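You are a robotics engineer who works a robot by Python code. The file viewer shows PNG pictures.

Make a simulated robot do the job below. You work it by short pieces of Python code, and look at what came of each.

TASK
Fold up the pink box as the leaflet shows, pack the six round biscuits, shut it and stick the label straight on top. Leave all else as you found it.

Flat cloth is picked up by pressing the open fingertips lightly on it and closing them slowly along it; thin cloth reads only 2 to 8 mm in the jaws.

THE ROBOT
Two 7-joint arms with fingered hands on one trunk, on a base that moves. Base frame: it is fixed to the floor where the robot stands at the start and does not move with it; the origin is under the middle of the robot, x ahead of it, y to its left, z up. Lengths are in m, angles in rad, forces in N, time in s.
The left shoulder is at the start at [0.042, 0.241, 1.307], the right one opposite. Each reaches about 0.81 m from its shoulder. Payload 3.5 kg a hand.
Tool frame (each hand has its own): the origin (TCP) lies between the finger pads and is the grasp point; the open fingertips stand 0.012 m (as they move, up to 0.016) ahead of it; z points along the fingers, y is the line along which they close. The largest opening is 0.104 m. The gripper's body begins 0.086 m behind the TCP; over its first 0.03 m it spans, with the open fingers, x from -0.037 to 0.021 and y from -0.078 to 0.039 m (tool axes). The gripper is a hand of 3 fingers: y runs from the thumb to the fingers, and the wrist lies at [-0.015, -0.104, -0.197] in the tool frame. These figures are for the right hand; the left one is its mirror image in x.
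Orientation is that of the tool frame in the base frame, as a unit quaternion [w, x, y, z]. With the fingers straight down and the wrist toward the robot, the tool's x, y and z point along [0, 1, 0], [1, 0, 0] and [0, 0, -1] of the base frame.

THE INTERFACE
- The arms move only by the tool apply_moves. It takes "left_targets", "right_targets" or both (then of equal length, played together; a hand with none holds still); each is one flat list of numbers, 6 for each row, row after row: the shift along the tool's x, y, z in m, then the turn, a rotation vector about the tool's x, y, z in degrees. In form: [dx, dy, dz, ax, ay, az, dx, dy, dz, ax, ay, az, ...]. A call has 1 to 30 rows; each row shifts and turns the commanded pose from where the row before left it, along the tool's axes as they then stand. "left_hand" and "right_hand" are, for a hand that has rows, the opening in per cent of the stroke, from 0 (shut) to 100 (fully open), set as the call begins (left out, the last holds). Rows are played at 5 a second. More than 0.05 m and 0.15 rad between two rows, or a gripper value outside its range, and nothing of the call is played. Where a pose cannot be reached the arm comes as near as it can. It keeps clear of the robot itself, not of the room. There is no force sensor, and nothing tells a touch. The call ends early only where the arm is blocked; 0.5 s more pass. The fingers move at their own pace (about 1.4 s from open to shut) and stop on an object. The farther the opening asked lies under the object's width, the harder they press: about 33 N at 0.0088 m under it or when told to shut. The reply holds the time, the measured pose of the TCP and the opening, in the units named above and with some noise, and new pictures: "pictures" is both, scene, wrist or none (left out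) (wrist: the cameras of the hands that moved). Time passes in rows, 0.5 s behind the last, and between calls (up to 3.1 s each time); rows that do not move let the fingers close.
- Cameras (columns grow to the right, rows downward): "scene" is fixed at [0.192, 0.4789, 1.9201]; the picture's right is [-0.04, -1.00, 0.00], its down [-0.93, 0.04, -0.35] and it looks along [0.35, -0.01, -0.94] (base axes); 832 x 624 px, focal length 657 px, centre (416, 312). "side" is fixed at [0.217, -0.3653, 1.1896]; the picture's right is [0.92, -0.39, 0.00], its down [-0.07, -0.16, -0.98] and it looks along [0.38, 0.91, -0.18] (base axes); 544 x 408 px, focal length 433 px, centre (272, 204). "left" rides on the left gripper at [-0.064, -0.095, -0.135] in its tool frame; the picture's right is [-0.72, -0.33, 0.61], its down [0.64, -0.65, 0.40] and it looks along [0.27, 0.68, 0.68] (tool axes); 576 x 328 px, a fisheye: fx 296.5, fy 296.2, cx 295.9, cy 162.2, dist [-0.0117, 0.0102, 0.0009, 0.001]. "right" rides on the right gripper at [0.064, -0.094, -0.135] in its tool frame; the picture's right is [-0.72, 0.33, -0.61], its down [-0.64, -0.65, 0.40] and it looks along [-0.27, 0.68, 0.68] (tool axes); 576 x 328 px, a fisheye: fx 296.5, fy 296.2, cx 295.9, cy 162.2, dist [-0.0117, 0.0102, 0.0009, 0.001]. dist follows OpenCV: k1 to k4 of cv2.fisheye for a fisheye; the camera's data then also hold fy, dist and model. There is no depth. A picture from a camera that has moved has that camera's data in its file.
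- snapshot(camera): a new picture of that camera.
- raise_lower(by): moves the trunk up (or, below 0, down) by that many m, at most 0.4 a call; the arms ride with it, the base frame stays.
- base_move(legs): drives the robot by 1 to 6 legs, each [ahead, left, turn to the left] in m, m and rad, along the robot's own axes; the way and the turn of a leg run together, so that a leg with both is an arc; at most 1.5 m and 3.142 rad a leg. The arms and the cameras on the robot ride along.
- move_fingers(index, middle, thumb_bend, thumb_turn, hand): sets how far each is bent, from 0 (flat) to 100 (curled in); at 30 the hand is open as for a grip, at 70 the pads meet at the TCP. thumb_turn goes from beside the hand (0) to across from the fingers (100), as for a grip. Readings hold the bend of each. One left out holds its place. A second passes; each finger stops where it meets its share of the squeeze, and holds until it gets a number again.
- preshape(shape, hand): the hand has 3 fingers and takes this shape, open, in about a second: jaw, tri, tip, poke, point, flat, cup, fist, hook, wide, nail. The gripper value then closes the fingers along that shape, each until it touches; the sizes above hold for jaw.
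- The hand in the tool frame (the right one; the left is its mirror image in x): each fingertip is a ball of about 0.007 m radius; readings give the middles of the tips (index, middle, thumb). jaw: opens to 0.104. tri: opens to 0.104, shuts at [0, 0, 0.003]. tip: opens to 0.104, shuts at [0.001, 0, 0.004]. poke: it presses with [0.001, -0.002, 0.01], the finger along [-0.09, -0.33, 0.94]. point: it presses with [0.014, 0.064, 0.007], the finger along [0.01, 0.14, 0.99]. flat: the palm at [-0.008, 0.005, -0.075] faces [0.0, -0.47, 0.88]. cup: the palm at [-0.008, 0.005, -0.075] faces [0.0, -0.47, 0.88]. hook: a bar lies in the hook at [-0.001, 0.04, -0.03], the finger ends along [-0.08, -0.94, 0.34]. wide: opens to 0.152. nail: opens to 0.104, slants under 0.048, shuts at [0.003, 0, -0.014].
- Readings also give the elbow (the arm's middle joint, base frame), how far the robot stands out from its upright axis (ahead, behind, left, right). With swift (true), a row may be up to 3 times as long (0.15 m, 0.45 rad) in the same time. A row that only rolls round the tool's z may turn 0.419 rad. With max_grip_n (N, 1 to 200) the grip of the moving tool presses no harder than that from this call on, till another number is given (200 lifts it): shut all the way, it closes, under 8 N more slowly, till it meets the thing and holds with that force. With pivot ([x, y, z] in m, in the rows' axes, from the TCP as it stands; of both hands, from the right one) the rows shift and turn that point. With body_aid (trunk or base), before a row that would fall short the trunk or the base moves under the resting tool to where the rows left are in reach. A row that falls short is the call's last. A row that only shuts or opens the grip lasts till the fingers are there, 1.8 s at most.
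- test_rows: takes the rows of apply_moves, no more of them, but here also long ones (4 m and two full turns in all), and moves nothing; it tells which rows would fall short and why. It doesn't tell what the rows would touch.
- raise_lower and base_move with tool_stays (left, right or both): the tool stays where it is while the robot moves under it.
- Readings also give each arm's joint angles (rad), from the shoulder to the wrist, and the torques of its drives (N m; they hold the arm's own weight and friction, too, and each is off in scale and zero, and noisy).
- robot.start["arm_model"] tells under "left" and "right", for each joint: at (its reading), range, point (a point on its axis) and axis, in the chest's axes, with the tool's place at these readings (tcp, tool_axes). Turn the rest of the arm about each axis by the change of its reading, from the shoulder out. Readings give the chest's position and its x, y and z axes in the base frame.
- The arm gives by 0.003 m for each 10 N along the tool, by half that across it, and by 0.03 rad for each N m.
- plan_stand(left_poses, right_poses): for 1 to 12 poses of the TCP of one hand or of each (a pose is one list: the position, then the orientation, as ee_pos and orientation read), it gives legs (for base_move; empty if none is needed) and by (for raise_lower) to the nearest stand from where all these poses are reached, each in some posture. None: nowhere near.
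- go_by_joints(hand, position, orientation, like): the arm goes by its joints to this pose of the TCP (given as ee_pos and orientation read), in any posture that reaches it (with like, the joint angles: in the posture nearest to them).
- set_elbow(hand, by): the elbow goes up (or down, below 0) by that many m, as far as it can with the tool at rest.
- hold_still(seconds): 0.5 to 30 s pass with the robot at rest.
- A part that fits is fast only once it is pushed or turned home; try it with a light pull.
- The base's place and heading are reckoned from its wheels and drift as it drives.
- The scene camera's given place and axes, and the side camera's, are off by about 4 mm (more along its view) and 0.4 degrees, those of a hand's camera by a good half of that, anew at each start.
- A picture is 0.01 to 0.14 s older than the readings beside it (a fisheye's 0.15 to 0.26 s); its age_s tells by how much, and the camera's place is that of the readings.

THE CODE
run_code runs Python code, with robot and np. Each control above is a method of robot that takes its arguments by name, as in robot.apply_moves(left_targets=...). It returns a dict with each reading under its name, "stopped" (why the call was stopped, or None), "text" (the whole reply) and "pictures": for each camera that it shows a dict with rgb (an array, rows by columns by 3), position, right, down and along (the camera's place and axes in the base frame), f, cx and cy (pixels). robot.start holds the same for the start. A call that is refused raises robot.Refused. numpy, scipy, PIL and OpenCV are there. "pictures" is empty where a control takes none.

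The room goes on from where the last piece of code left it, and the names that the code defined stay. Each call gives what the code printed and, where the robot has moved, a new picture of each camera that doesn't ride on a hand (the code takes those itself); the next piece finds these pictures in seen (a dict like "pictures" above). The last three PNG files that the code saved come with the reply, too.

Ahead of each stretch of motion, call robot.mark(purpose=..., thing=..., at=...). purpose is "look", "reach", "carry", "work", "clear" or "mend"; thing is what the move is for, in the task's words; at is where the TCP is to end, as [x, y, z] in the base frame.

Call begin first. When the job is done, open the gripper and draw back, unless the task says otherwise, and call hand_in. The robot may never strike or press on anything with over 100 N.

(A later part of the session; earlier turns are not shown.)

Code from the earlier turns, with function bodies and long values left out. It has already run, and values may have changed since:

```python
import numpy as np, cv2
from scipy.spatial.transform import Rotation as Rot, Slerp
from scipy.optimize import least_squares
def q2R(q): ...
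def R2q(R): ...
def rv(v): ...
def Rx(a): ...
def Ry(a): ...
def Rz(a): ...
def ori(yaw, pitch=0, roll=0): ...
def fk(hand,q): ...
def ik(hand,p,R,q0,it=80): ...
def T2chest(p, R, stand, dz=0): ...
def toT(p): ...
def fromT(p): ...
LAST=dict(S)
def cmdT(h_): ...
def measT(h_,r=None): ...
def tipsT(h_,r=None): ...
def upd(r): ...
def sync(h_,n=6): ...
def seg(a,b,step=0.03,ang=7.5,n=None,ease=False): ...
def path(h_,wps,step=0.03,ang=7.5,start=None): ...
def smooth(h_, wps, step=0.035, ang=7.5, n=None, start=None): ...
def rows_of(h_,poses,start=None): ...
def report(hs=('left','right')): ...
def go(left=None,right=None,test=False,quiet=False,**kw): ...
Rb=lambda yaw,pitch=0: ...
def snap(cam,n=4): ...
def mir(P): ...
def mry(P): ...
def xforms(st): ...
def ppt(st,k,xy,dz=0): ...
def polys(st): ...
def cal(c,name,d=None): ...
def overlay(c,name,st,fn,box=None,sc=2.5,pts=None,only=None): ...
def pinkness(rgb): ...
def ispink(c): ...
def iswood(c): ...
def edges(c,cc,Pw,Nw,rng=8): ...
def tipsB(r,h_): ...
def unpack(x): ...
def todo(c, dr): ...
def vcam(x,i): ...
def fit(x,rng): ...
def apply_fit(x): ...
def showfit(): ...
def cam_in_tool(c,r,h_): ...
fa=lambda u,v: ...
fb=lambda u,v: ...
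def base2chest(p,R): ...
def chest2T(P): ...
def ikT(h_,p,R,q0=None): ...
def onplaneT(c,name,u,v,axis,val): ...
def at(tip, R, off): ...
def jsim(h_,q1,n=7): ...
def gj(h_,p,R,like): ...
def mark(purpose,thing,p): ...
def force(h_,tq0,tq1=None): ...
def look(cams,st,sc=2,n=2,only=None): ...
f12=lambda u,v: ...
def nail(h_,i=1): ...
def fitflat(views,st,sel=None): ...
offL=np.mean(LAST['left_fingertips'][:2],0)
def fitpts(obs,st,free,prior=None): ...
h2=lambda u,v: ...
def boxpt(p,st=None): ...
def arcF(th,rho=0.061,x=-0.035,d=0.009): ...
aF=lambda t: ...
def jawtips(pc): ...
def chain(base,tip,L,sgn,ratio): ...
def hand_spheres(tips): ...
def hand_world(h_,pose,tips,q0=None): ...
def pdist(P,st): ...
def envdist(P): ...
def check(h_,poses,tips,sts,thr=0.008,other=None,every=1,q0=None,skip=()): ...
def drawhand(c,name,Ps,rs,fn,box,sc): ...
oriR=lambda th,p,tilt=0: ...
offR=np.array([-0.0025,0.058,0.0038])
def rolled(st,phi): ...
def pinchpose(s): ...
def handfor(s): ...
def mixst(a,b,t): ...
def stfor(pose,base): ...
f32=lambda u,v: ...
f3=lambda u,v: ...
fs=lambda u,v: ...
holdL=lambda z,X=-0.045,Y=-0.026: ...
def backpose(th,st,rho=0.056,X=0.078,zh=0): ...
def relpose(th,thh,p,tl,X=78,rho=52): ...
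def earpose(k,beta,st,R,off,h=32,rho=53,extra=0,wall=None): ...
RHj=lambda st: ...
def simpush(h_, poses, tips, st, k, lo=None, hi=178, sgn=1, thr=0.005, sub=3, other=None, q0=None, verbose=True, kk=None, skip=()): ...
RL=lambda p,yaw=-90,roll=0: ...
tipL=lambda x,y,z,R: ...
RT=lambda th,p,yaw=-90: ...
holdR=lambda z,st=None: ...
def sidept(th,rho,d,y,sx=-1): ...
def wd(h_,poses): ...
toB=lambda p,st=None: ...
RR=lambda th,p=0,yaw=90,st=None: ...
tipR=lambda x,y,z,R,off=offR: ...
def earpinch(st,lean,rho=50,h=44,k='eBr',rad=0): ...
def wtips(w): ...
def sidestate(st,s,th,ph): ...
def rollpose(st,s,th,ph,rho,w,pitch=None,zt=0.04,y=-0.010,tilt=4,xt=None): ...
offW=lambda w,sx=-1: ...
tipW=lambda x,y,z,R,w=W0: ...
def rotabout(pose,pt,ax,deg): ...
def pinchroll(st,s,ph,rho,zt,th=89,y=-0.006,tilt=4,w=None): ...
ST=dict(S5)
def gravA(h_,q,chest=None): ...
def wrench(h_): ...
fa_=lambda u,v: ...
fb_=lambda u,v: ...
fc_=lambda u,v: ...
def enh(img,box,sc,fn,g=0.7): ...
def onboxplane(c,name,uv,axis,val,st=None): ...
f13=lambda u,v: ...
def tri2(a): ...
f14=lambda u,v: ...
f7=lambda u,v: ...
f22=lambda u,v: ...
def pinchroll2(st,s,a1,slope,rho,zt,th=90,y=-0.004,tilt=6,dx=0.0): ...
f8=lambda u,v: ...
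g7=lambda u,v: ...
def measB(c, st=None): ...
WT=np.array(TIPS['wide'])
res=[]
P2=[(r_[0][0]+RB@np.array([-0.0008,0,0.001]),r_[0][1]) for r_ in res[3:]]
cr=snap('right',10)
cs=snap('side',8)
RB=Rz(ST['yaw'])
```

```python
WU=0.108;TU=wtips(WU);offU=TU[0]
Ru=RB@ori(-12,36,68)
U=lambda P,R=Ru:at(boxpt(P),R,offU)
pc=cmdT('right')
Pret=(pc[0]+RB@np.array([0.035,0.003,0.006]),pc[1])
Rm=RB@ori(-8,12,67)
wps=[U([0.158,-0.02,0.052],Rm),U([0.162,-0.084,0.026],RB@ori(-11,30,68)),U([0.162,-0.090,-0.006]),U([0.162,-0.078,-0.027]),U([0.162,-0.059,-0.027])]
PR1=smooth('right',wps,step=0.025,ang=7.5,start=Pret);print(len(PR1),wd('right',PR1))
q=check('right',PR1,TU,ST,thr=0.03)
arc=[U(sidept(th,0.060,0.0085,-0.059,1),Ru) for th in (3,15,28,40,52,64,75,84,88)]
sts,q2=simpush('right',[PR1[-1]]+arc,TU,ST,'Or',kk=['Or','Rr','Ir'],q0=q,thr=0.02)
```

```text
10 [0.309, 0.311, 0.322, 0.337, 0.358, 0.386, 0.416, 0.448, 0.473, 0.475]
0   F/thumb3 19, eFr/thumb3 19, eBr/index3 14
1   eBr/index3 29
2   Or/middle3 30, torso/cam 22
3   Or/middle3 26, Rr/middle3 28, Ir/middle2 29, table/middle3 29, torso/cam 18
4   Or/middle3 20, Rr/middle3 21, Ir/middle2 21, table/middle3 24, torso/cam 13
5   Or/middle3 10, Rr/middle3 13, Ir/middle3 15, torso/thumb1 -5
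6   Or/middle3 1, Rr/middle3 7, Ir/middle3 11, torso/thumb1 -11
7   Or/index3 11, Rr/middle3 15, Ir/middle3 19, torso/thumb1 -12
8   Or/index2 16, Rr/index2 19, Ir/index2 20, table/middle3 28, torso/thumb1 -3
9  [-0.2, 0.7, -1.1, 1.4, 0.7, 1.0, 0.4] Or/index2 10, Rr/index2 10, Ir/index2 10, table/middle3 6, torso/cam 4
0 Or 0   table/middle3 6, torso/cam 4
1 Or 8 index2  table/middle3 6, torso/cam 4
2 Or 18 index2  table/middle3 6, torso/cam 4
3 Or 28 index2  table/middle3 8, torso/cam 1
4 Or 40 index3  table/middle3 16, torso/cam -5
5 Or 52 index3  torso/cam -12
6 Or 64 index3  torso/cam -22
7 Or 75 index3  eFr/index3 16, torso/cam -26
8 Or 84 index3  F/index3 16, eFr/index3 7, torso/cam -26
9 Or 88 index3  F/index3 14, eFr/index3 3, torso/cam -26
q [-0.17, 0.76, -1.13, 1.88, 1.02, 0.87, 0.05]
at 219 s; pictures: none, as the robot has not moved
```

```python
Rfin=RB@Rx(4)@ori(90,18);Rcur=pc[1]
ang=lambda A,B:np.degrees(Rot.from_matrix(A.T@B).magnitude())
out=[]
for w_ in (0.108,0.152):
  tp=wtips(w_) if w_<0.15 else WT
  nm,P0,r=hand_spheres(tp);tipi=[i for i,n in enumerate(nm) if n in('index3','middle3')]
  for yw in range(-10,71,10):
    for p_ in range(0,61,10):
      for r_ in range(20,91,10):
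        R=RB@ori(yw,p_,r_);ok=True;cl=[]
        for P_ in ([0.162,-0.088,0.0],[0.162,-0.060,-0.027],sidept(30,0.06,0.0085,-0.06,1)):
            p,_=at(boxpt(P_),R,tp[:2].mean(0));W=p+P0@R.T;E=envdist(W)
            cl.append([(E['torso']-r).min(),(E['table']-r).min(),(E['tray']-r).min()])
        cl=np.min(cl,0)
        p,_=at(boxpt([0.162,-0.060,-0.027]),R,tp[:2].mean(0));W=p+P0@R.T;D=pdist(W,ST);dd=np.min([D[k] for k in('Or','Rr','Ir')],0)-r
        if cl[0]>0.022 and cl[1]>0.004 and cl[2]>0.02 and dd.min()>0.006:
            d=R@np.array([0,np.sin(0.35 if w_>0.15 else 0),np.cos(0.35 if w_>0.15 else 0)])
            out.append((round(ang(Rcur,R)+ang(R,Rfin)),w_,yw,p_,r_,(cl*1000).round().tolist(),nm[np.argmin(dd)],round(dd.min()*1000),(RB.T@d).round(2).tolist()))
out.sort();
for o in out[:25]: print(o)
print(ang(Rcur,Rfin))
```

```text
(125, 0.152, 30, 30, 70, [27.0, 10.0, 83.0], 'index1', 7, [-0.99, -0.05, -0.11])
(125, 0.152, 50, 50, 30, [60.0, 8.0, 83.0], 'index2', 8, [-0.95, 0.18, -0.26])
(125, 0.152, 60, 50, 20, [77.0, 8.0, 79.0], 'index2', 8, [-0.94, 0.17, -0.3])
(126, 0.152, 40, 40, 60, [41.0, 7.0, 71.0], 'index1', 8, [-0.99, -0.09, -0.14])
(126, 0.152, 40, 50, 30, [44.0, 9.0, 99.0], 'index2', 8, [-0.9, 0.34, -0.26])
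(126, 0.152, 40, 50, 40, [43.0, 8.0, 89.0], 'index2', 9, [-0.96, 0.2, -0.2])
(126, 0.152, 50, 50, 20, [60.0, 8.0, 95.0], 'index2', 8, [-0.89, 0.33, -0.3])
(126, 0.152, 50, 50, 40, [60.0, 8.0, 72.0], 'index2', 9, [-0.98, 0.03, -0.2])
(126, 0.152, 60, 50, 30, [77.0, 7.0, 62.0], 'index1', 8, [-0.97, 0.02, -0.26])
(127, 0.152, 30, 50, 40, [28.0, 9.0, 102.0], 'index2', 9, [-0.91, 0.37, -0.2])
(128, 0.152, 30, 50, 50, [29.0, 9.0, 94.0], 'index2', 9, [-0.96, 0.23, -0.13])
(128, 0.152, 40, 30, 70, [49.0, 6.0, 63.0], 'index1', 7, [-0.97, -0.22, -0.11])
(128, 0.152, 40, 50, 50, [43.0, 8.0, 78.0], 'index2', 9, [-0.99, 0.06, -0.13])
(129, 0.152, 40, 50, 20, [42.0, 9.0, 107.0], 'index2', 9, [-0.82, 0.48, -0.3])
(130, 0.152, 30, 20, 80, [31.0, 10.0, 81.0], 'index1', 7, [-0.99, -0.14, -0.04])
(130, 0.152, 30, 50, 30, [26.0, 9.0, 109.0], 'index2', 9, [-0.83, 0.5, -0.26])
(131, 0.152, 30, 50, 60, [29.0, 9.0, 85.0], 'index2', 10, [-0.99, 0.1, -0.04])
(133, 0.152, 30, 30, 80, [27.0, 9.0, 78.0], 'index2', 9, [-0.99, -0.13, 0.03])
(133, 0.152, 40, 50, 60, [43.0, 6.0, 69.0], 'index2', 10, [-1.0, -0.08, -0.04])
(134, 0.152, 40, 20, 80, [56.0, 4.0, 55.0], 'index1', 7, [-0.95, -0.31, -0.04])
(135, 0.152, 30, 50, 20, [23.0, 10.0, 114.0], 'index2', 9, [-0.73, 0.62, -0.3])
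(135, 0.152, 40, 60, 40, [55.0, 8.0, 86.0], 'index2', 12, [-0.97, 0.22, -0.06])
(135, 0.152, 50, 60, 30, [67.0, 8.0, 82.0], 'index2', 11, [-0.97, 0.2, -0.11])
(135, 0.152, 60, 60, 20, [78.0, 8.0, 78.0], 'index2', 12, [-0.97, 0.19, -0.14])
(136, 0.108, 40, 60, 30, [51.0, 8.0, 93.0], 'index2', 6, [-0.87, 0.25, -0.43])
111.01899703033126
at 219 s; pictures: none, as the robot has not moved
```

```python
offM=WT[:2].mean(0)
U=lambda P,o:at(boxpt(P),RB@ori(*o),offM)
print(toB(Pret[0]+Pret[1]@offM), )
wps=[U([0.166,-0.010,0.060],(14,6,62)),U([0.170,-0.088,0.040],(30,30,48)),U([0.166,-0.100,0.0],(40,48,37)),U([0.163,-0.086,-0.028],(42,54,34)),U([0.162,-0.060,-0.028],(42,54,34))]
PR1=smooth('right',wps,step=0.028,ang=7.5,start=Pret);print(len(PR1),wd('right',PR1))
q=check('right',PR1,WT,ST,thr=0.025)
kp=[(15,0.060,-0.060,(44,52,33)),(40,0.061,-0.056,(50,47,30)),(65,0.064,-0.042,(60,38,23)),(85,0.066,-0.028,(72,28,14))]
wps2=[U(sidept(th,rho,0.0095,y,1),o) for th,rho,y,o in kp]
PR2=smooth('right',wps2,step=0.016,ang=6,start=PR1[-1]);print(len(PR2),wd('right',PR2))
Rh=RT(2,-32);HL=lambda z:at(boxpt([-0.03,-0.016,z]),Rh,offM*[-1,1,1])
sts,q2=simpush('right',[PR1[-1]]+PR2,WT,ST,'Or',kk=['Or','Rr','Ir'],q0=q,thr=0.02,other=('left',HL(0.008),WT))
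go(right=[Pret]+PR1+PR2,test=True)
```

```text
[0.1273 0.0709 0.0474]
13 [0.311, 0.312, 0.316, 0.322, 0.33, 0.343, 0.36, 0.38, 0.41, 0.444, 0.479, 0.512, 0.519]
0   
1   
2   
3   torso/thumb3 19
4   torso/thumb3 15
5   torso/thumb3 23
6   
7   
8   Or/middle3 19, Rr/middle3 23, Ir/middle3 25
9   Or/middle3 14, Rr/middle3 19, Ir/middle3 20
10   Or/middle3 17, Rr/middle2 20, Ir/middle2 20
11   Or/middle2 22, Rr/middle2 24, Ir/middle2 24
12  [0.1, 0.7, -1.0, 1.1, 0.1, 1.1, 0.6] Or/index2 11, Rr/index2 11, Ir/index2 13, table/middle3 8
9 [0.502, 0.486, 0.466, 0.446, 0.424, 0.404, 0.388, 0.375, 0.367]
0 Or 0   table/middle3 8
1 Or 4 index2  table/middle3 9
2 Or 15 index2  table/middle3 8
3 Or 27 index3  table/middle3 12
4 Or 39 index3  
5 Or 51 index3  
6 Or 62 index3  
7 Or 71 index3  
8 Or 79 index3  eFr/index3 13
9 Or 86 index3  eFr/index3 5
q [0.59, 1.17, -1.31, 1.98, -0.65, 0.43, 1.57]
every row is in reach
right fingertips at the last pose, as now bent (base frame): [[0.375, 0.557, 0.996], [0.398, 0.567, 0.987], [0.399, 0.421, 0.896]]
at 219 s; pictures: scene, side
```

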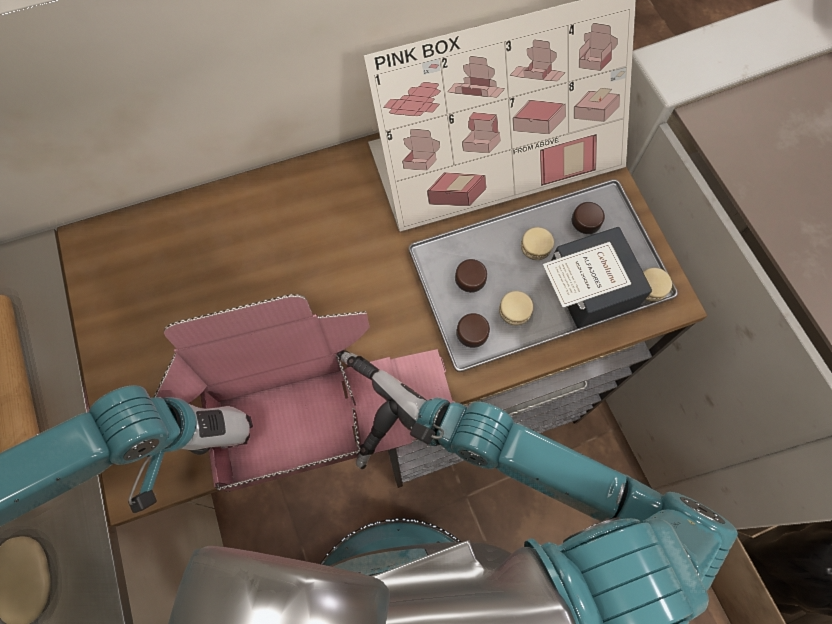

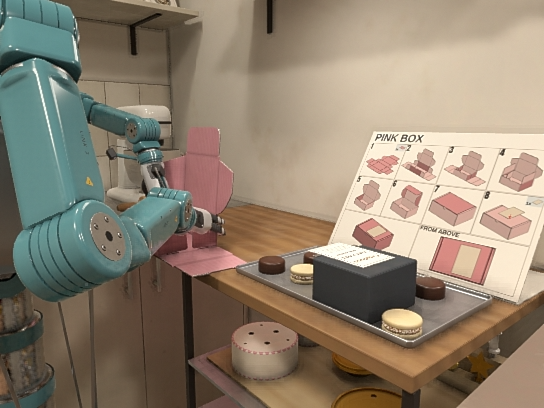

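```python
wps=[U([0.172,-0.005,0.062],(20,10,60)),U([0.176,-0.085,0.042],(34,34,46)),U([0.168,-0.100,0.0],(41,49,37)),U([0.163,-0.087,-0.028],(42,54,34)),U([0.162,-0.066,-0.028],(42,54,34))]
PR1=smooth('right',wps,step=0.028,ang=7.5,start=Pret)
check('right',PR1,WT,ST,thr=0.018)
mark('clear','front and back wall of the pink box',Pret[0])
r=upd(robot.move_fingers(thumb_bend=0,hand='right'))
go(right=seg(cmdT('right'),Pret,n=3),quiet=True)
pl=cmdT('left');m=(measT('left')[0]+np.array([0,0,0.002]),pl[1])
PL=[m]*2+seg(m,HL(0.020),n=6)+seg(HL(0.020),HL(0.009),n=2)+seg(HL(0.009),HL(0.0),n=3)
check('left',PL[2:8],np.array([wtips(w) for w in (0.05,0.07,0.09,0.11,0.13,0.15)]),ST,thr=0.006)
mark('reach','right side wall of the pink box',PR1[-1][0])
go(left=PL,right=PR1,left_hand=100,right_hand=100,max_grip_n=30)
print(wrench('left')[0],wrench('right')[0])
PV=look(['scene','left','right'],ST)
```

```text
0   
1   
2   
3   
4   
5   
6   
7   
8   
9   Or/middle3 13, Rr/middle3 17
10   Or/middle3 16
11   
12  [0.0, 0.7, -1.0, 1.2, 0.1, 1.1, 0.6] Or/index2 12, Rr/index2 13, Ir/index2 15, table/middle3 14
0   
1   
2   
3   
4   
5  [1.3, 0.6, -1.6, 2.0, 1.2, -1.4, -0.2] base/middle3 3, table/middle3 6
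left tcp [ -78.6 -114.2   38.1] err [1.7 2.4 5.2] rot [ 0.3 -2.  -0. ] w 0.1522 wide [15.0, 18.0, 0.0, 100.0]
   tips [[-0.3, -125.3, 9.9], [-2.0, -108.5, 10.0], [-142.6, -112.8, 92.2]] q [1.44, 0.63, -1.81, 2.01, 1.26, -1.2, -0.21] elb [-331.0, -172.0, 334.0]
right tcp [ 202.4 -224.9 -101.9] err [-0.4 -2.3 -0.7] rot [-0.2  0.2 -0. ] w 0.1516 wide [14.0, 16.0, 0.0, 100.0]
   tips [[183.3, -193.6, -27.1], [187.9, -179.1, -31.9], [245.5, -267.2, -162.2]] q [0.12, 0.74, -1.19, 1.16, 0.2, 1.15, 0.56] elb [489.0, -404.0, 153.0]
[ -0.6   0.4 -15.9] [ 0.2  0.5 -0.5]
at 225 s; pictures: scene, side, a.png, b.png, c.png
```

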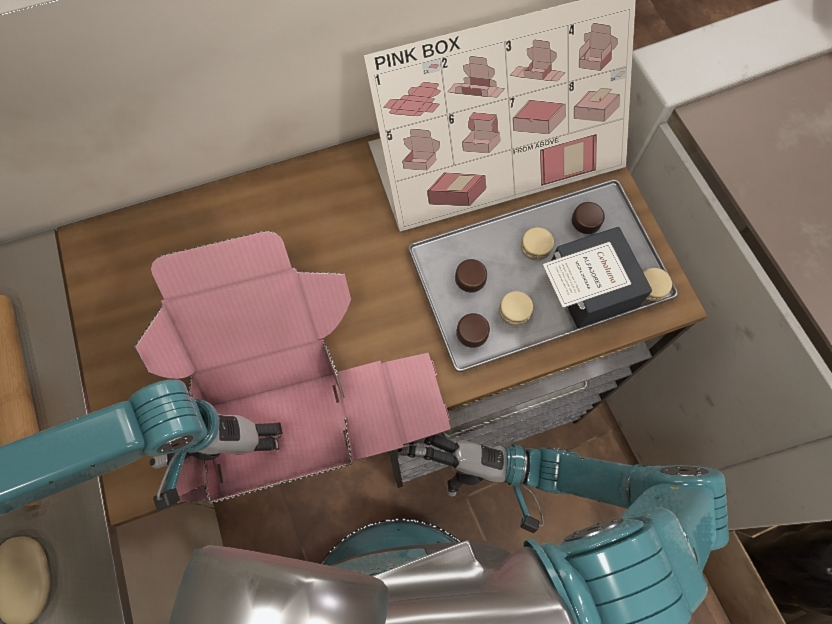

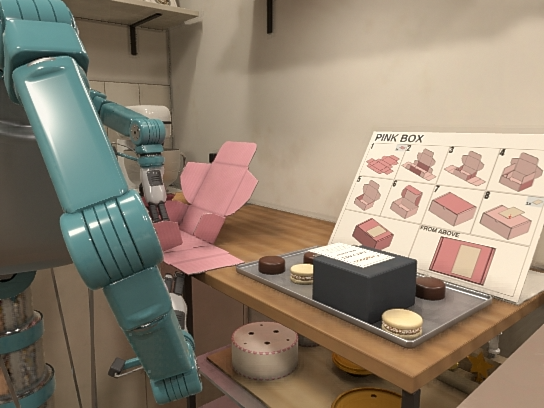

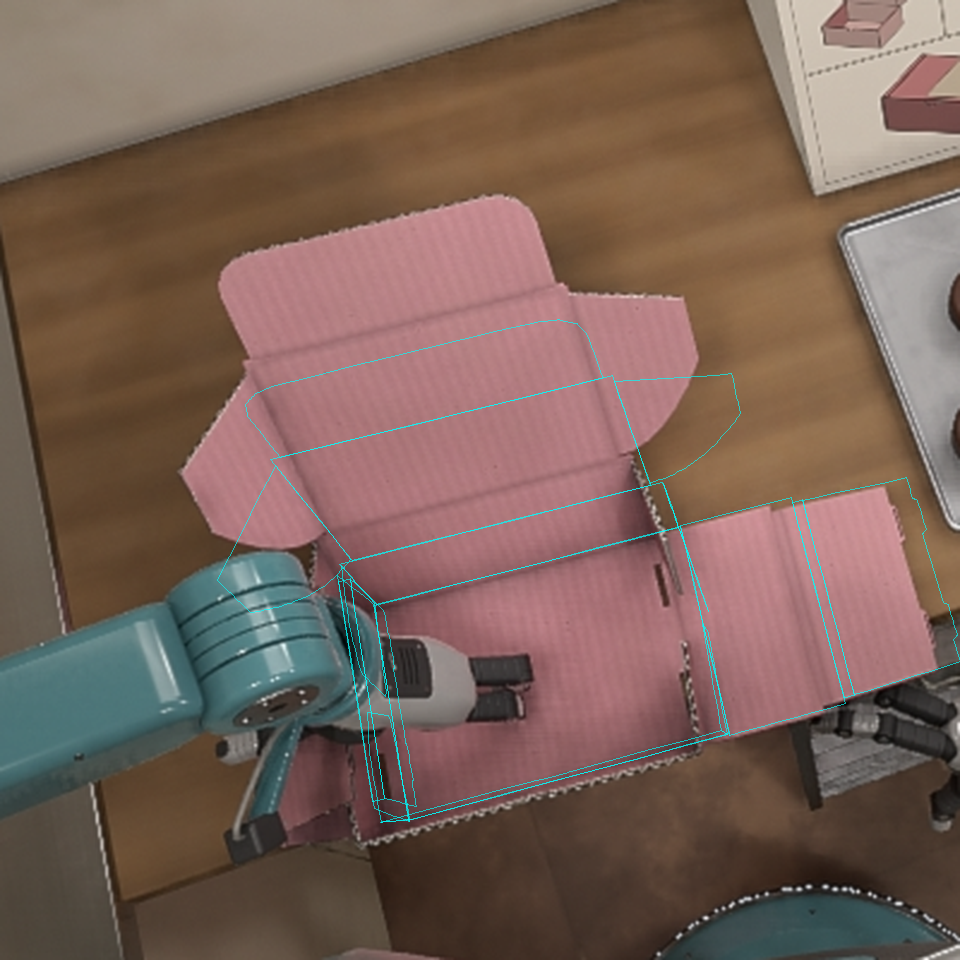

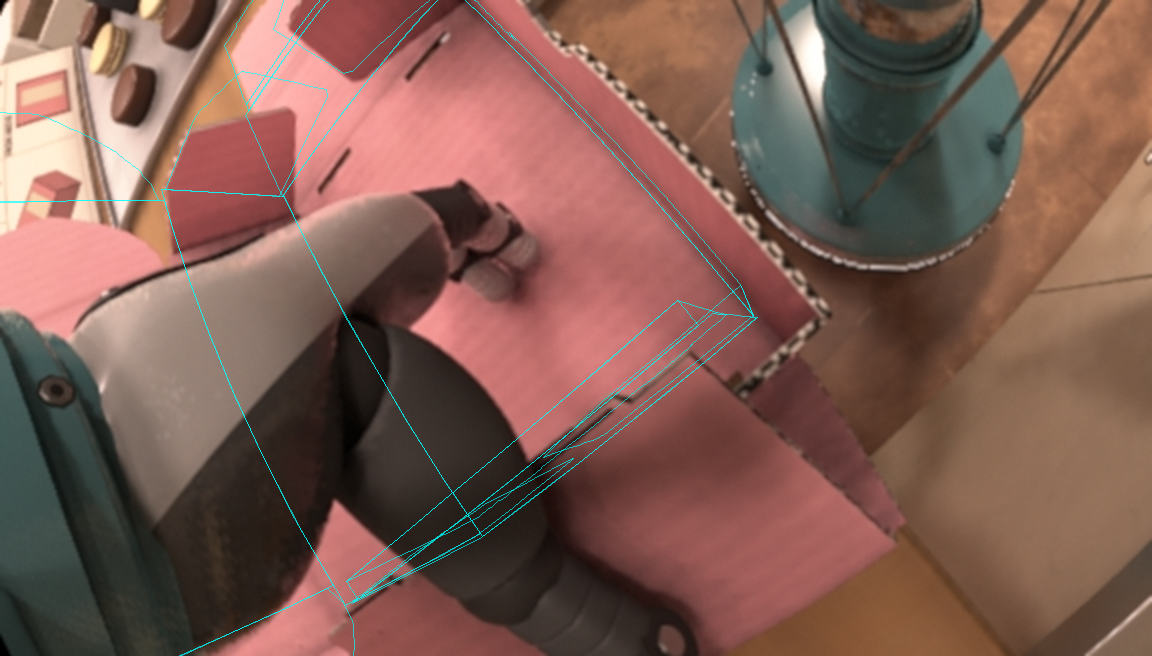

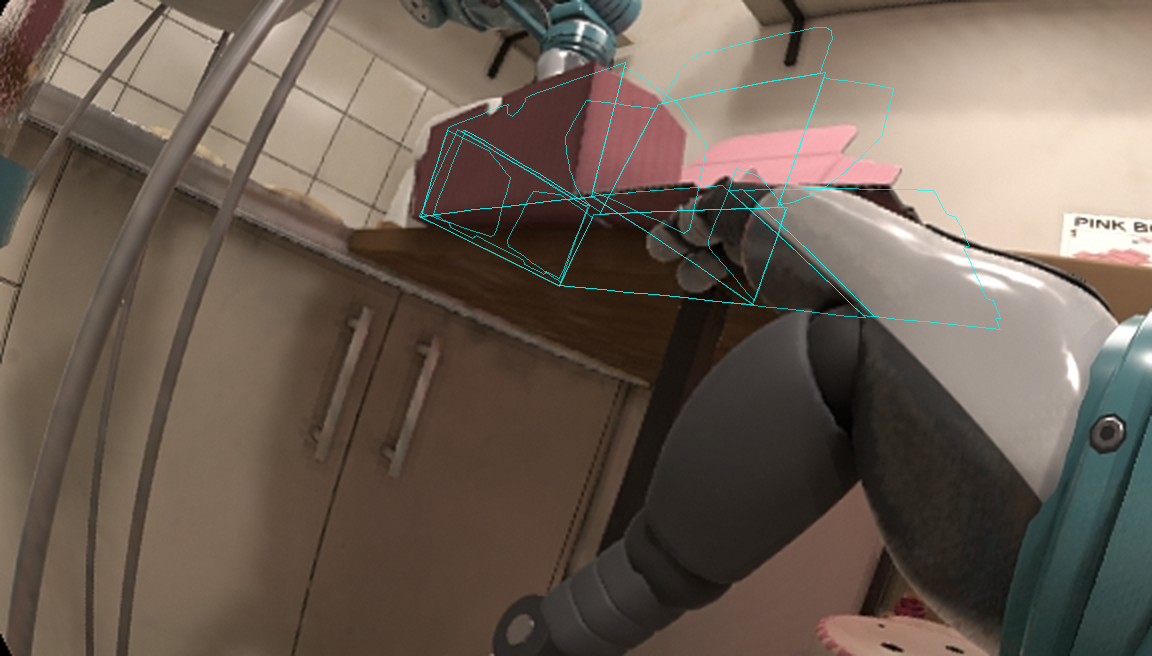

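```python
CR_closed=cr
S2=dict(ST,x=14.5,y=-109,yaw=-5,F=70,B=55,L=0,Ol=50,Rl=45,Il=45,eFl=88,eBl=88)
PV=look(['scene','left','side'],S2,n=4)
```

```text
at 225 s; pictures: a.png, b.png, c.png
```

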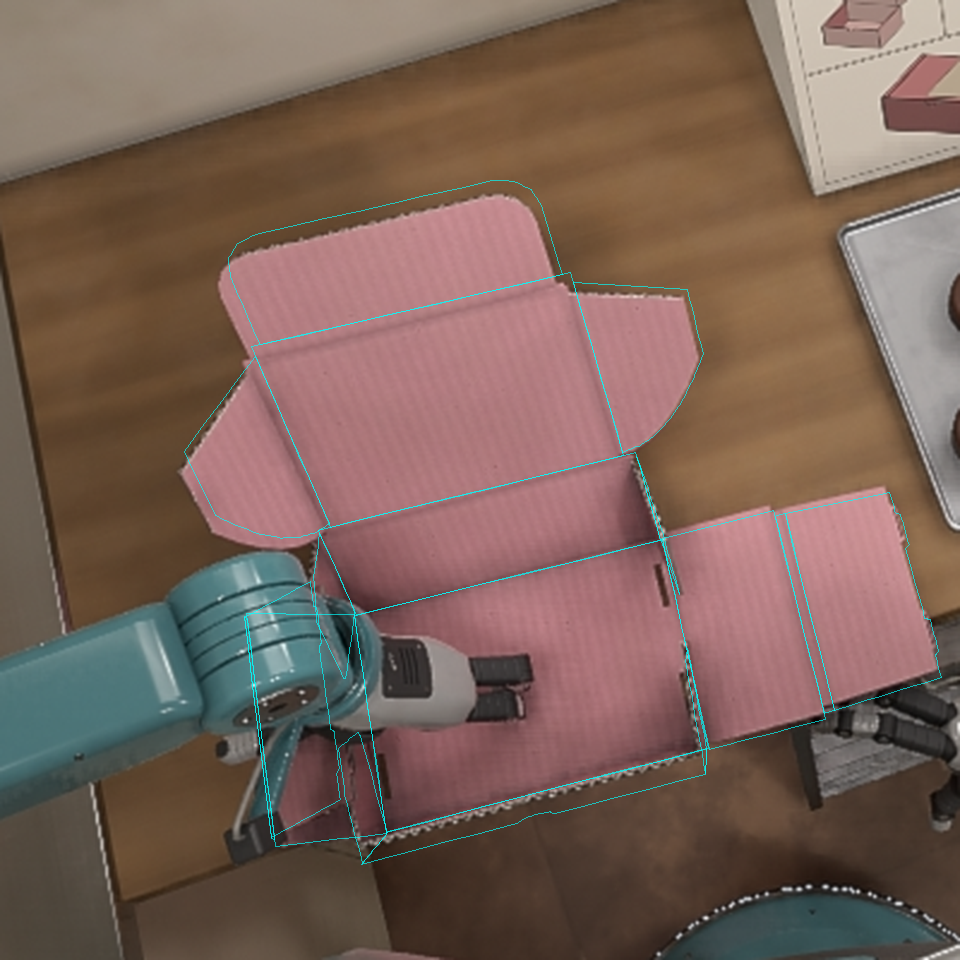

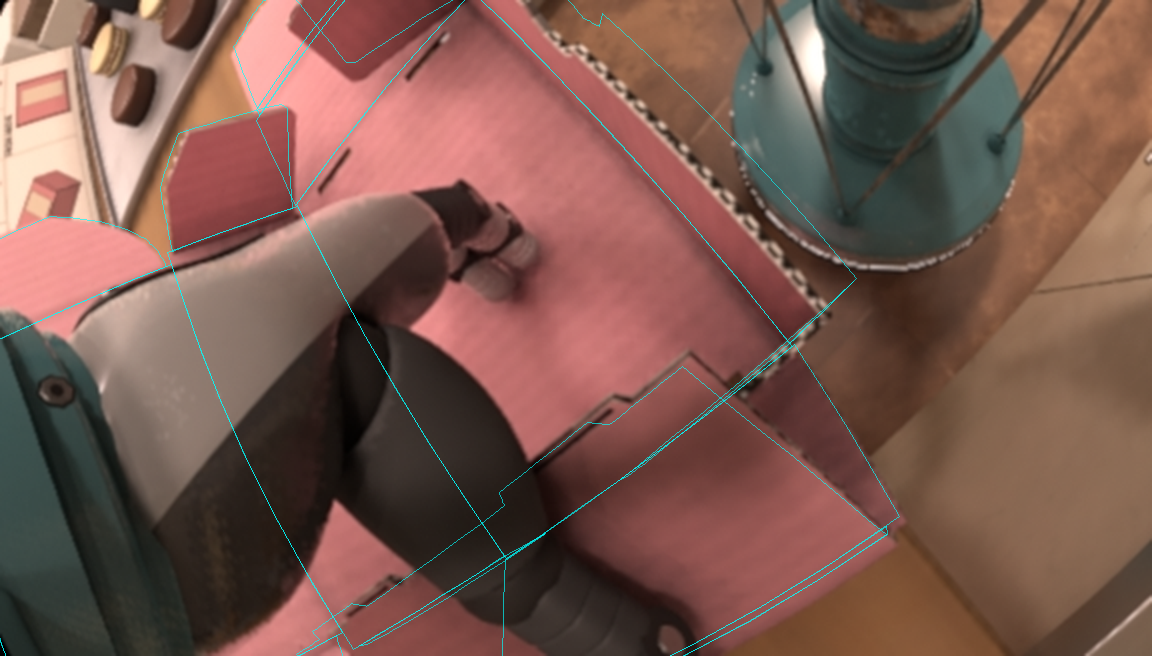

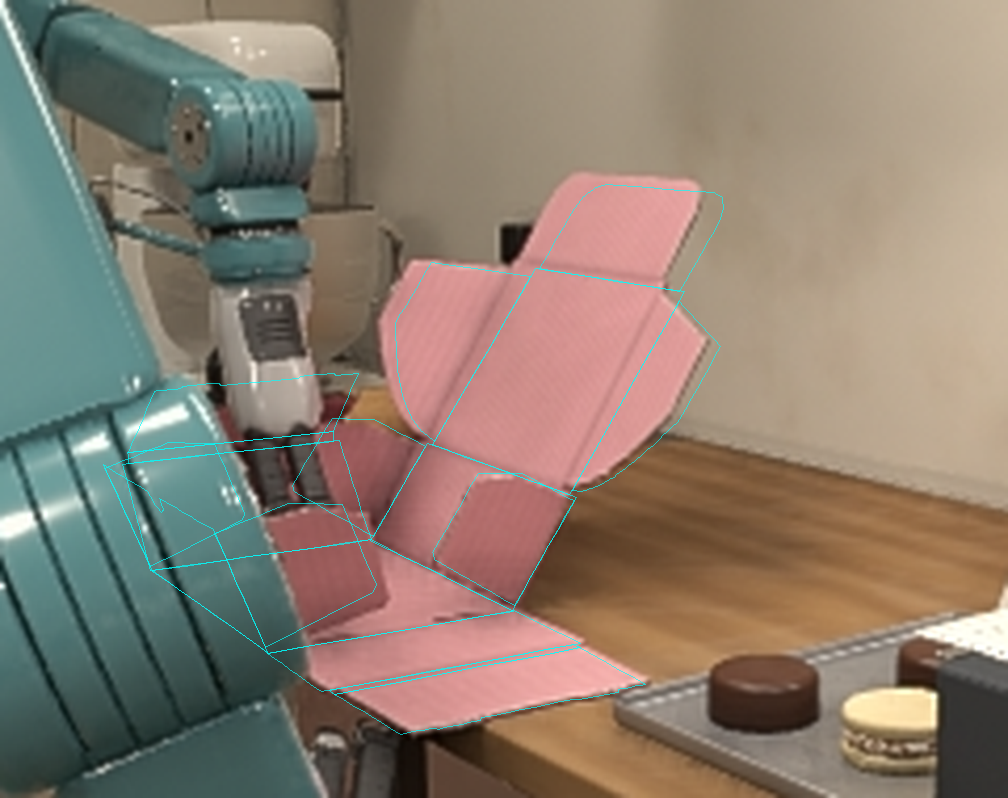

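```python
cs_,cl_=PV['scene'],PV['left']
obs=[(cs_,'scene','Ir',(255.6,63.8),fs(885,488)),(cs_,'scene','Ir',(255.6,-63.8),fs(936,668)),(cs_,'scene','Or',(177.7,70.8),fs(769,507)),
(cs_,'scene','F',(-100.7,-142.7),fs(360,846)),(cs_,'scene','F',(100.7,-142.7),fs(700,750)),(cs_,'scene','B',(100.7,143),fs(632,453)),
(cs_,'scene','L',(93,279),fs(566,285)),(cs_,'scene','L',(-93,279),fs(245,362)),
(cl_,'left','Il',(-255.6,-63.8),h2(690,353)),(cl_,'left','Il',(-184.5,-66.8),h2(895,545)),(cl_,'left','Ol',(-177.7,-70.8),h2(905,525)),(cl_,'left','F',(-100.7,-142.7),h2(826,314))]
S2=fitpts(obs,S2,['x','y','yaw','F','B','L','Ol','Il'])
print(S2)
cl8=snap('left',8)
enh(cl8['rgb'],(140,0,260,110),8,'a.png',0.8)
enh(cl8['rgb'],(240,150,460,330),5,'b.png',0.7)
enh(CR_closed['rgb'],(150,180,210,290),9,'c.png',0.6)
```

```text
{'x': 12.9, 'y': -107.2, 'yaw': -4.4, 'F': 77.7, 'B': 57.5, 'L': 2.8, 'Ol': 47.1, 'Il': 57.2} res [-0.1 -0.3  0.8  1.5  0.  -0.1 -1.5  0.2 -0.4  1.4 -0.5  0.  -0.3 -0.3 -1.2  0.2 -0.7  0.2  0.2  0.   1.   0.5 -1.3 -1. ]
{'x': 12.9, 'y': -107.2, 'yaw': -4.4, 'F': 77.7, 'eFr': 87, 'eFl': 88, 'B': 57.5, 'L': 2.8, 'fr': 0, 'fl': 48, 'eBr': 84, 'eBl': 88, 'Ol': 47.1, 'Il': 57.2, 'Rl': 45}
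at 225 s; pictures: a.png, b.png, c.png
```

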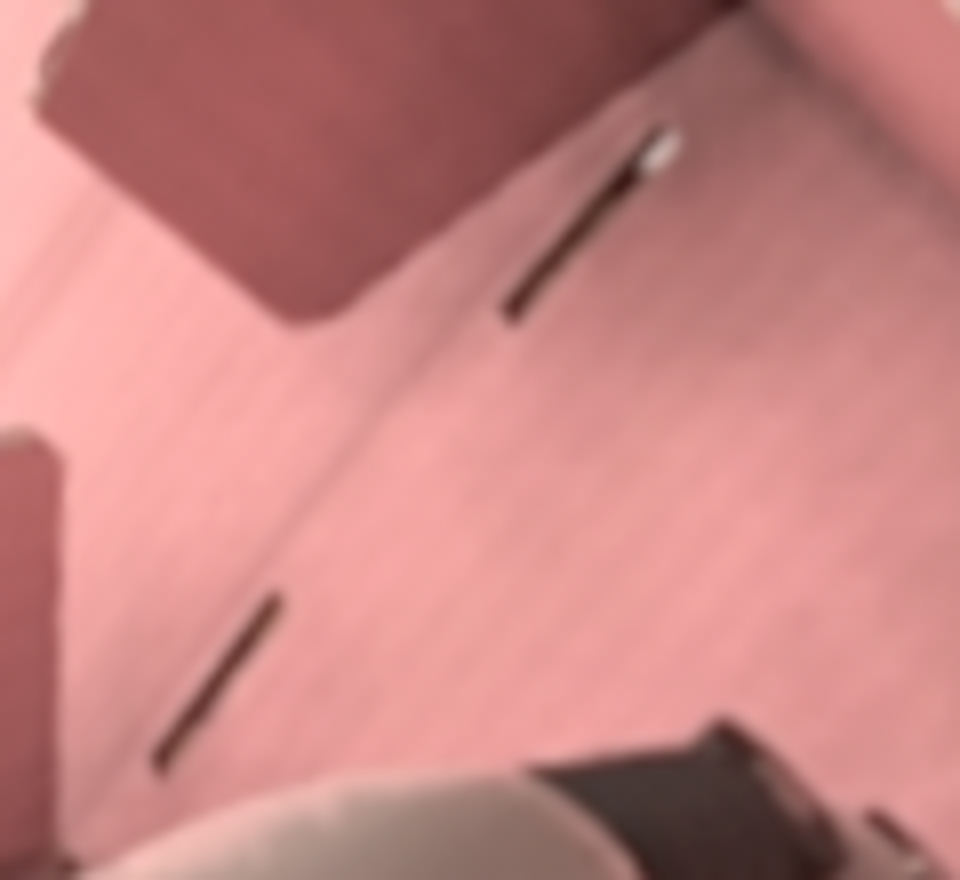

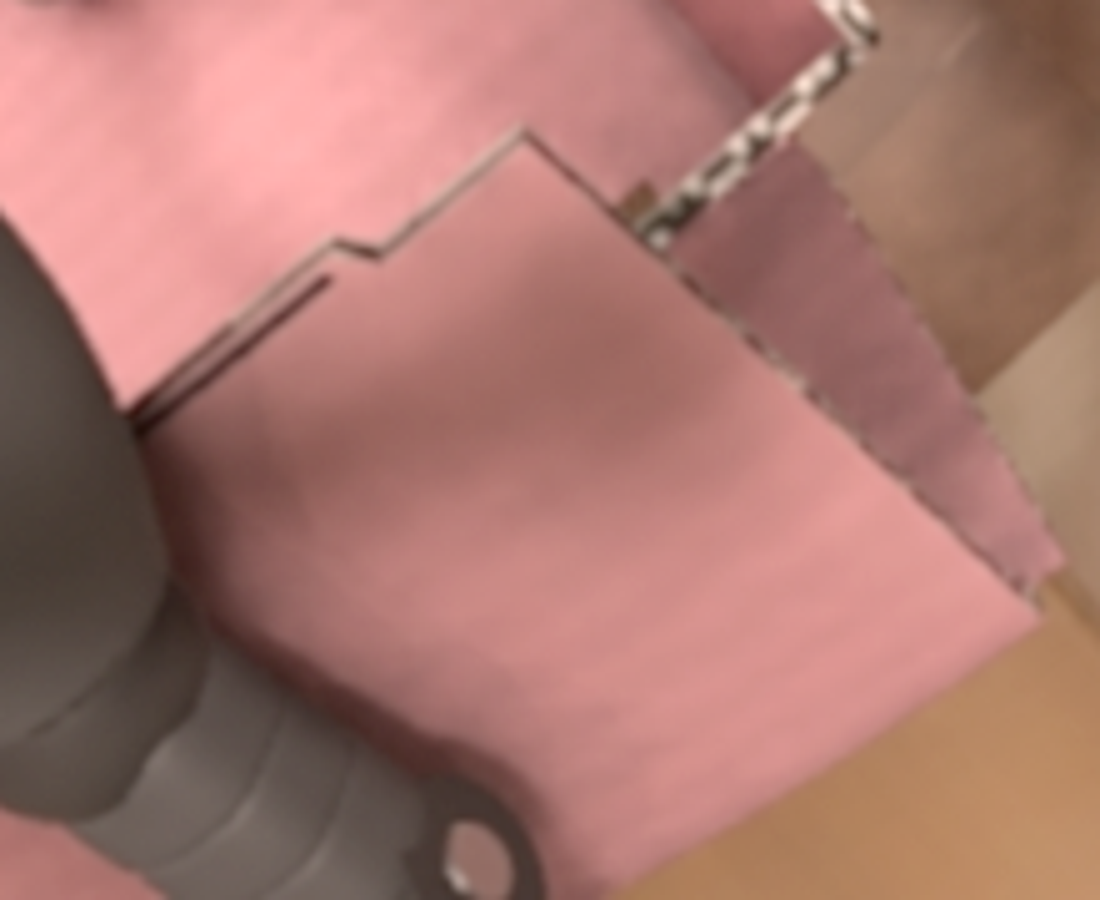

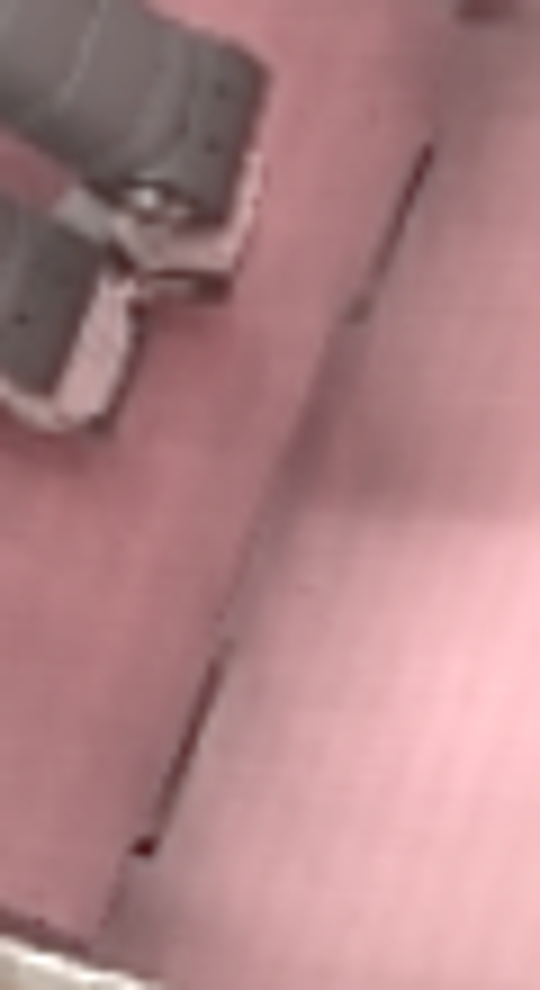

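```python
cl8=snap('left',16)
enh(cl8['rgb'],(255,170,355,250),11,'a.png',0.6)
enh(cl8['rgb'],(135,265,235,328),11,'b.png',0.6)
cc=cal(cl8,'left');print('cam',toB(toT(cc['position'])),[ (toB(ppt(S2,'Il',xy))*1000).round() for xy in ((-258.5,-47),(-184.5,-47))])
cs8=snap('scene',16);enh(cs8['rgb'],(415,345,465,440),10,'c.png',0.8)
```

```text
cam [-0.1192 -0.0881  0.1948] [array([-105.,  -50.,  100.]), array([-169.,  -50.,   62.])]
at 225 s; pictures: a.png, b.png, c.png
```

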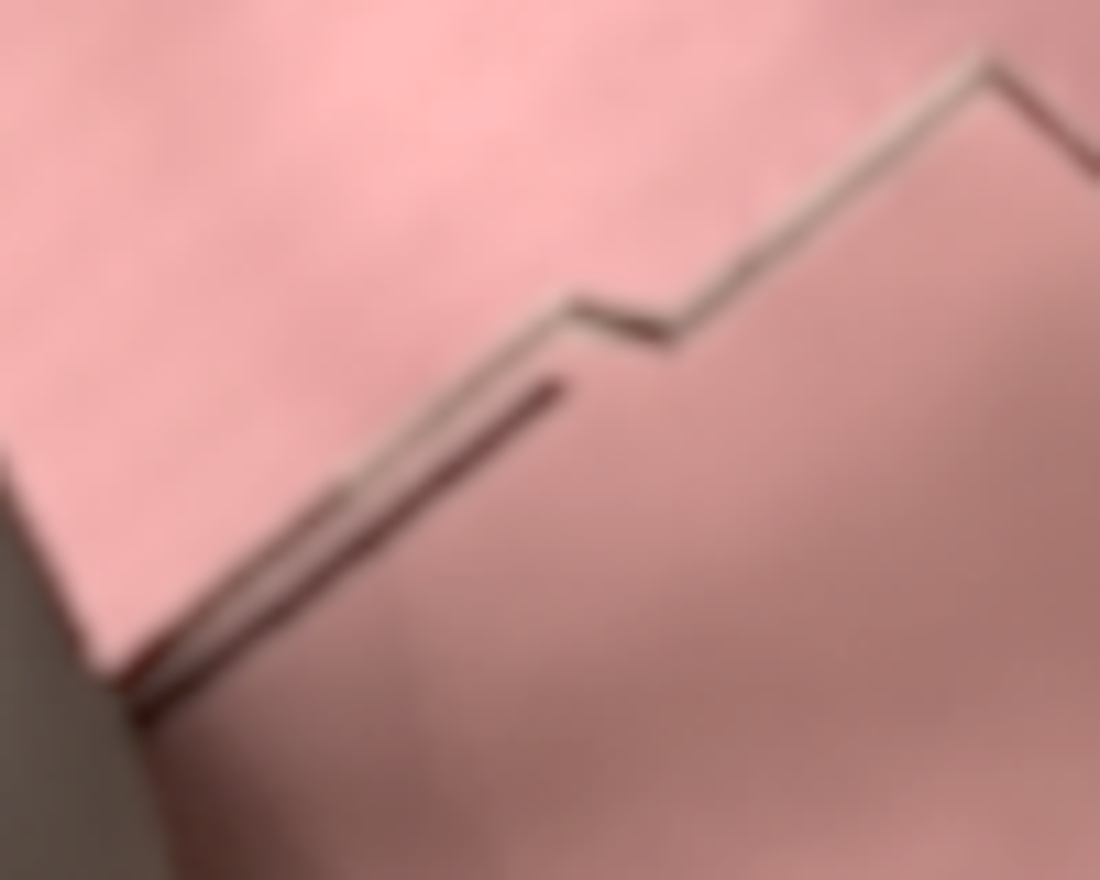

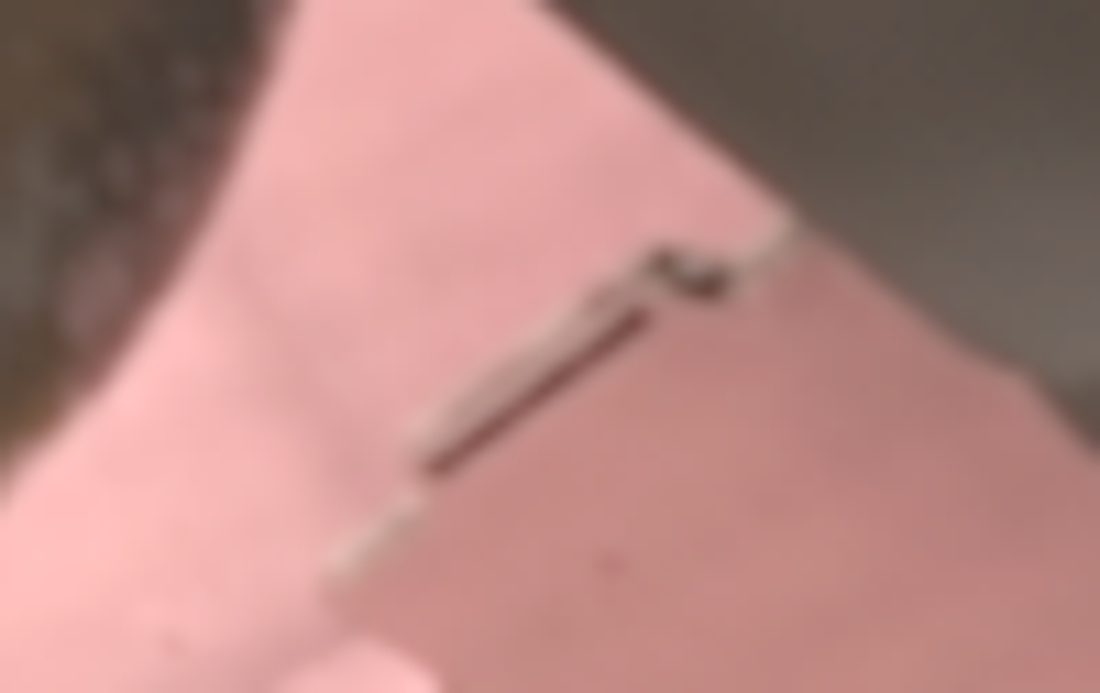

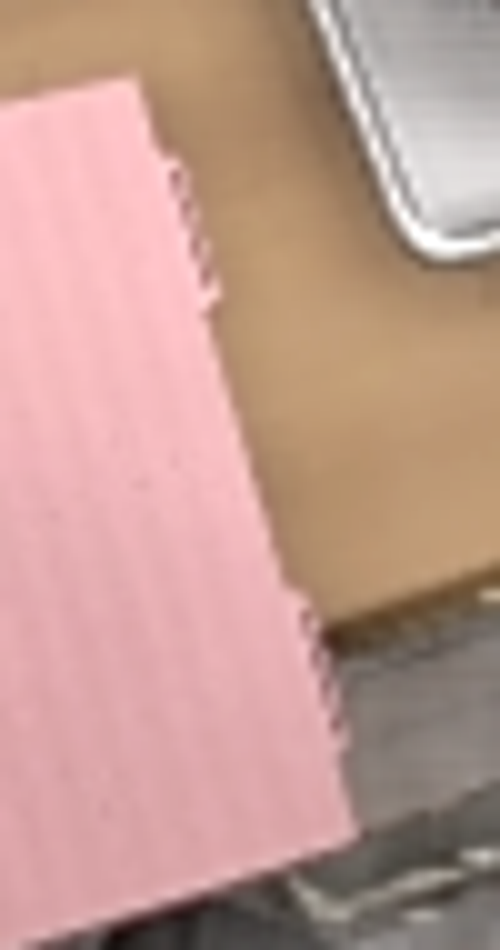

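```python
ST=dict(S2);RB=Rz(ST['yaw'])
def wt2(w):
    if w<=0.104: return wtips(w)
    t=(w-0.104)/0.048;a=wtips(0.104);o=a+(WT-a)*t;o[:,2]+=0.0045*t*(1-t)*2;return o
WH=0.128;TH=wt2(WH);print(TH)
best=[]
for r_ in (40,48,56):
    f=least_squares(lambda v:[(toB(at(boxpt([0.116,-0.024,0.007]),RB@ori(v[0],v[1],r_),TH[2])[0]+RB@ori(v[0],v[1],r_)@TH[0])-[0.086,0,0.046])[i] for i in (0,2)],[10,10])
    R=RB@ori(f.x[0],f.x[1],r_);Hp=at(boxpt([0.116,-0.024,0.007]),R,TH[2])
    print(r_,f.x.round(1),[(toB(Hp[0]+R@t)*1000).round().tolist() for t in TH],(Hp[0]+R@TH[2]).round(3),wd('right',[Hp]))
    check('right',[Hp],TH,ST,thr=0.012,other=('left',cmdT('left'),WT),q0=[0,0.7,-0.6,2.1,0.6,-0.4,1.2])
    T2=TH.copy();T2[:2]=wt2(0.075)[:2];print([(toB(Hp[0]+R@t)*1000).round().tolist() for t in T2])
    check('right',[Hp],T2,dict(ST,B=80),thr=0.012,q0=[0,0.7,-0.6,2.1,0.6,-0.4,1.2])
```

```text
[[ 0.0059  0.071  -0.0033]
 [-0.0107  0.0705 -0.0018]
 [-0.0005 -0.071  -0.0031]]
40 [10.7 14.2] [[86.0, 109.0, 46.0], [97.0, 114.0, 34.0], [116.0, -24.0, 7.0]] [ 0.127 -0.14   0.007] [0.353]
0  [0.1, 0.6, -0.7, 2.0, 0.3, -0.5, 1.0] base/thumb3 7, B/index2 -8, L/index2 -4, eFr/thumb3 6, eBr/index2 -8, fr/index2 -2, Or/thumb3 -1, table/thumb3 2
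[[85.0, 84.0, 33.0], [97.0, 89.0, 22.0], [116.0, -24.0, 7.0]]
0  [0.1, 0.6, -0.7, 2.0, 0.3, -0.5, 1.0] base/thumb3 7, B/index2 -2, L/index2 8, eFr/thumb3 6, eBr/index2 -2, fr/index1 -1, Or/thumb3 -1, table/thumb3 2
48 [11. 14.] [[86.0, 109.0, 46.0], [95.0, 114.0, 33.0], [116.0, -24.0, 7.0]] [ 0.127 -0.14   0.007] [0.371]
0  [0.2, 0.7, -0.8, 2.0, 0.5, -0.3, 1.0] base/thumb3 7, B/index2 -9, L/index2 -2, eFr/thumb3 6, eBr/index2 -8, fr/index2 -1, Or/thumb3 -2, table/thumb3 1
[[85.0, 84.0, 34.0], [95.0, 89.0, 21.0], [116.0, -24.0, 7.0]]
0  [0.2, 0.7, -0.8, 2.0, 0.5, -0.3, 1.0] base/thumb3 7, B/index3 -1, L/index2 11, eFr/thumb3 6, eBr/index2 0, fr/index1 4, Or/thumb3 -2, table/thumb3 1
56 [11.3 13.8] [[86.0, 109.0, 46.0], [93.0, 114.0, 32.0], [116.0, -24.0, 7.0]] [ 0.127 -0.14   0.007] [0.393]
0  [0.3, 0.8, -0.9, 1.9, 0.7, -0.1, 0.9] base/thumb3 7, B/index2 -7, L/index2 0, eFr/thumb3 6, eBr/index2 -7, fr/index2 0, Or/thumb3 -2, table/thumb3 1
[[84.0, 83.0, 35.0], [92.0, 88.0, 21.0], [116.0, -24.0, 7.0]]
0  [0.3, 0.8, -0.9, 1.9, 0.7, -0.1, 0.9] base/thumb3 7, B/index3 -1, eFr/thumb3 6, eBr/index2 1, fr/index1 9, Or/thumb3 -2, table/thumb3 1
at 225 s; pictures: none, as the robot has not moved
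```

```python
WH=0.141;TH=wt2(WH);r_=54;TPt=[0.117,-0.023,0.007]
f=least_squares(lambda v:[(toB(at(boxpt(TPt),RB@ori(v[0],v[1],r_),TH[2])[0]+RB@ori(v[0],v[1],r_)@TH[0])-[0.089,0,0.044])[i] for i in (0,2)],[10,10])
Rk=RB@ori(f.x[0],f.x[1],r_);HK=lambda dx,dy,dz:at(boxpt(np.array(TPt)+[dx,dy,dz]),Rk,TH[2])
print(f.x,[(toB(HK(0,0,0)[0]+Rk@t)*1000).round().tolist() for t in TH])
offM=WT[:2].mean(0)
p0,R0=cmdT('right')
w1=(p0+np.array([0.004,-0.024,0.003]),R0)
wps=[w1,U([0.188,-0.098,0.004],(41,49,37)),U([0.192,-0.075,0.050],(34,36,44)),U([0.185,0.02,0.080],(22,22,50)),HK(0.040,0,0.026),HK(0.012,0,0.008)]
PR=smooth('right',wps,step=0.03,ang=7.5)+[HK(0.003,0,0.003),HK(0,0,0),HK(0,0,-0.003),HK(0,0,-0.006)]
print(len(PR),wd('right',PR))
q=check('right',PR[:-2],TH,ST,thr=0.016,other=('left',cmdT('left'),WT))
T2=TH.copy();T2[:2]=wt2(0.070)[:2];print([(toB(HK(0,0,0)[0]+Rk@t)*1000).round().tolist() for t in T2])
check('right',[HK(0,0,0)],T2,dict(ST,B=79),thr=0.012,q0=q)
```

```text
[ 9.4745 11.6197] [[89.0, 126.0, 44.0], [97.0, 129.0, 30.0], [117.0, -23.0, 7.0]]
17 [0.507, 0.472, 0.434, 0.397, 0.372, 0.353, 0.344, 0.345, 0.353, 0.363, 0.37, 0.37, 0.383, 0.388, 0.39, 0.392, 0.395]
0   
1   
2   Or/middle3 16, Rr/middle3 16, Ir/middle3 15
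3   
4   
5   
6   
7   
8   
9   
10   fr/index3 7
11   fr/index2 -1
12   B/index3 9, L/index3 13, eBr/index3 10, fr/index2 -2, Or/thumb3 7, table/thumb3 10
13   base/thumb3 12, B/index2 5, L/index2 10, eFr/thumb3 9, eBr/index2 6, fr/index2 -3, Or/thumb3 2, table/thumb3 5
14  [0.2, 0.7, -0.8, 1.9, 0.7, -0.2, 0.9] base/thumb3 8, B/index2 4, L/index2 9, eFr/thumb3 7, eBr/index2 4, fr/index2 -1, Or/thumb3 -1, table/thumb3 2
[[84.0, 90.0, 29.0], [92.0, 94.0, 15.0], [117.0, -23.0, 7.0]]
0  [0.2, 0.7, -0.8, 1.9, 0.7, -0.2, 0.9] base/thumb3 8, B/index3 6, eFr/thumb3 7, eBr/index2 9, fr/index1 12, Or/thumb3 -1, table/thumb3 2
at 225 s; pictures: none, as the robot has not moved
```

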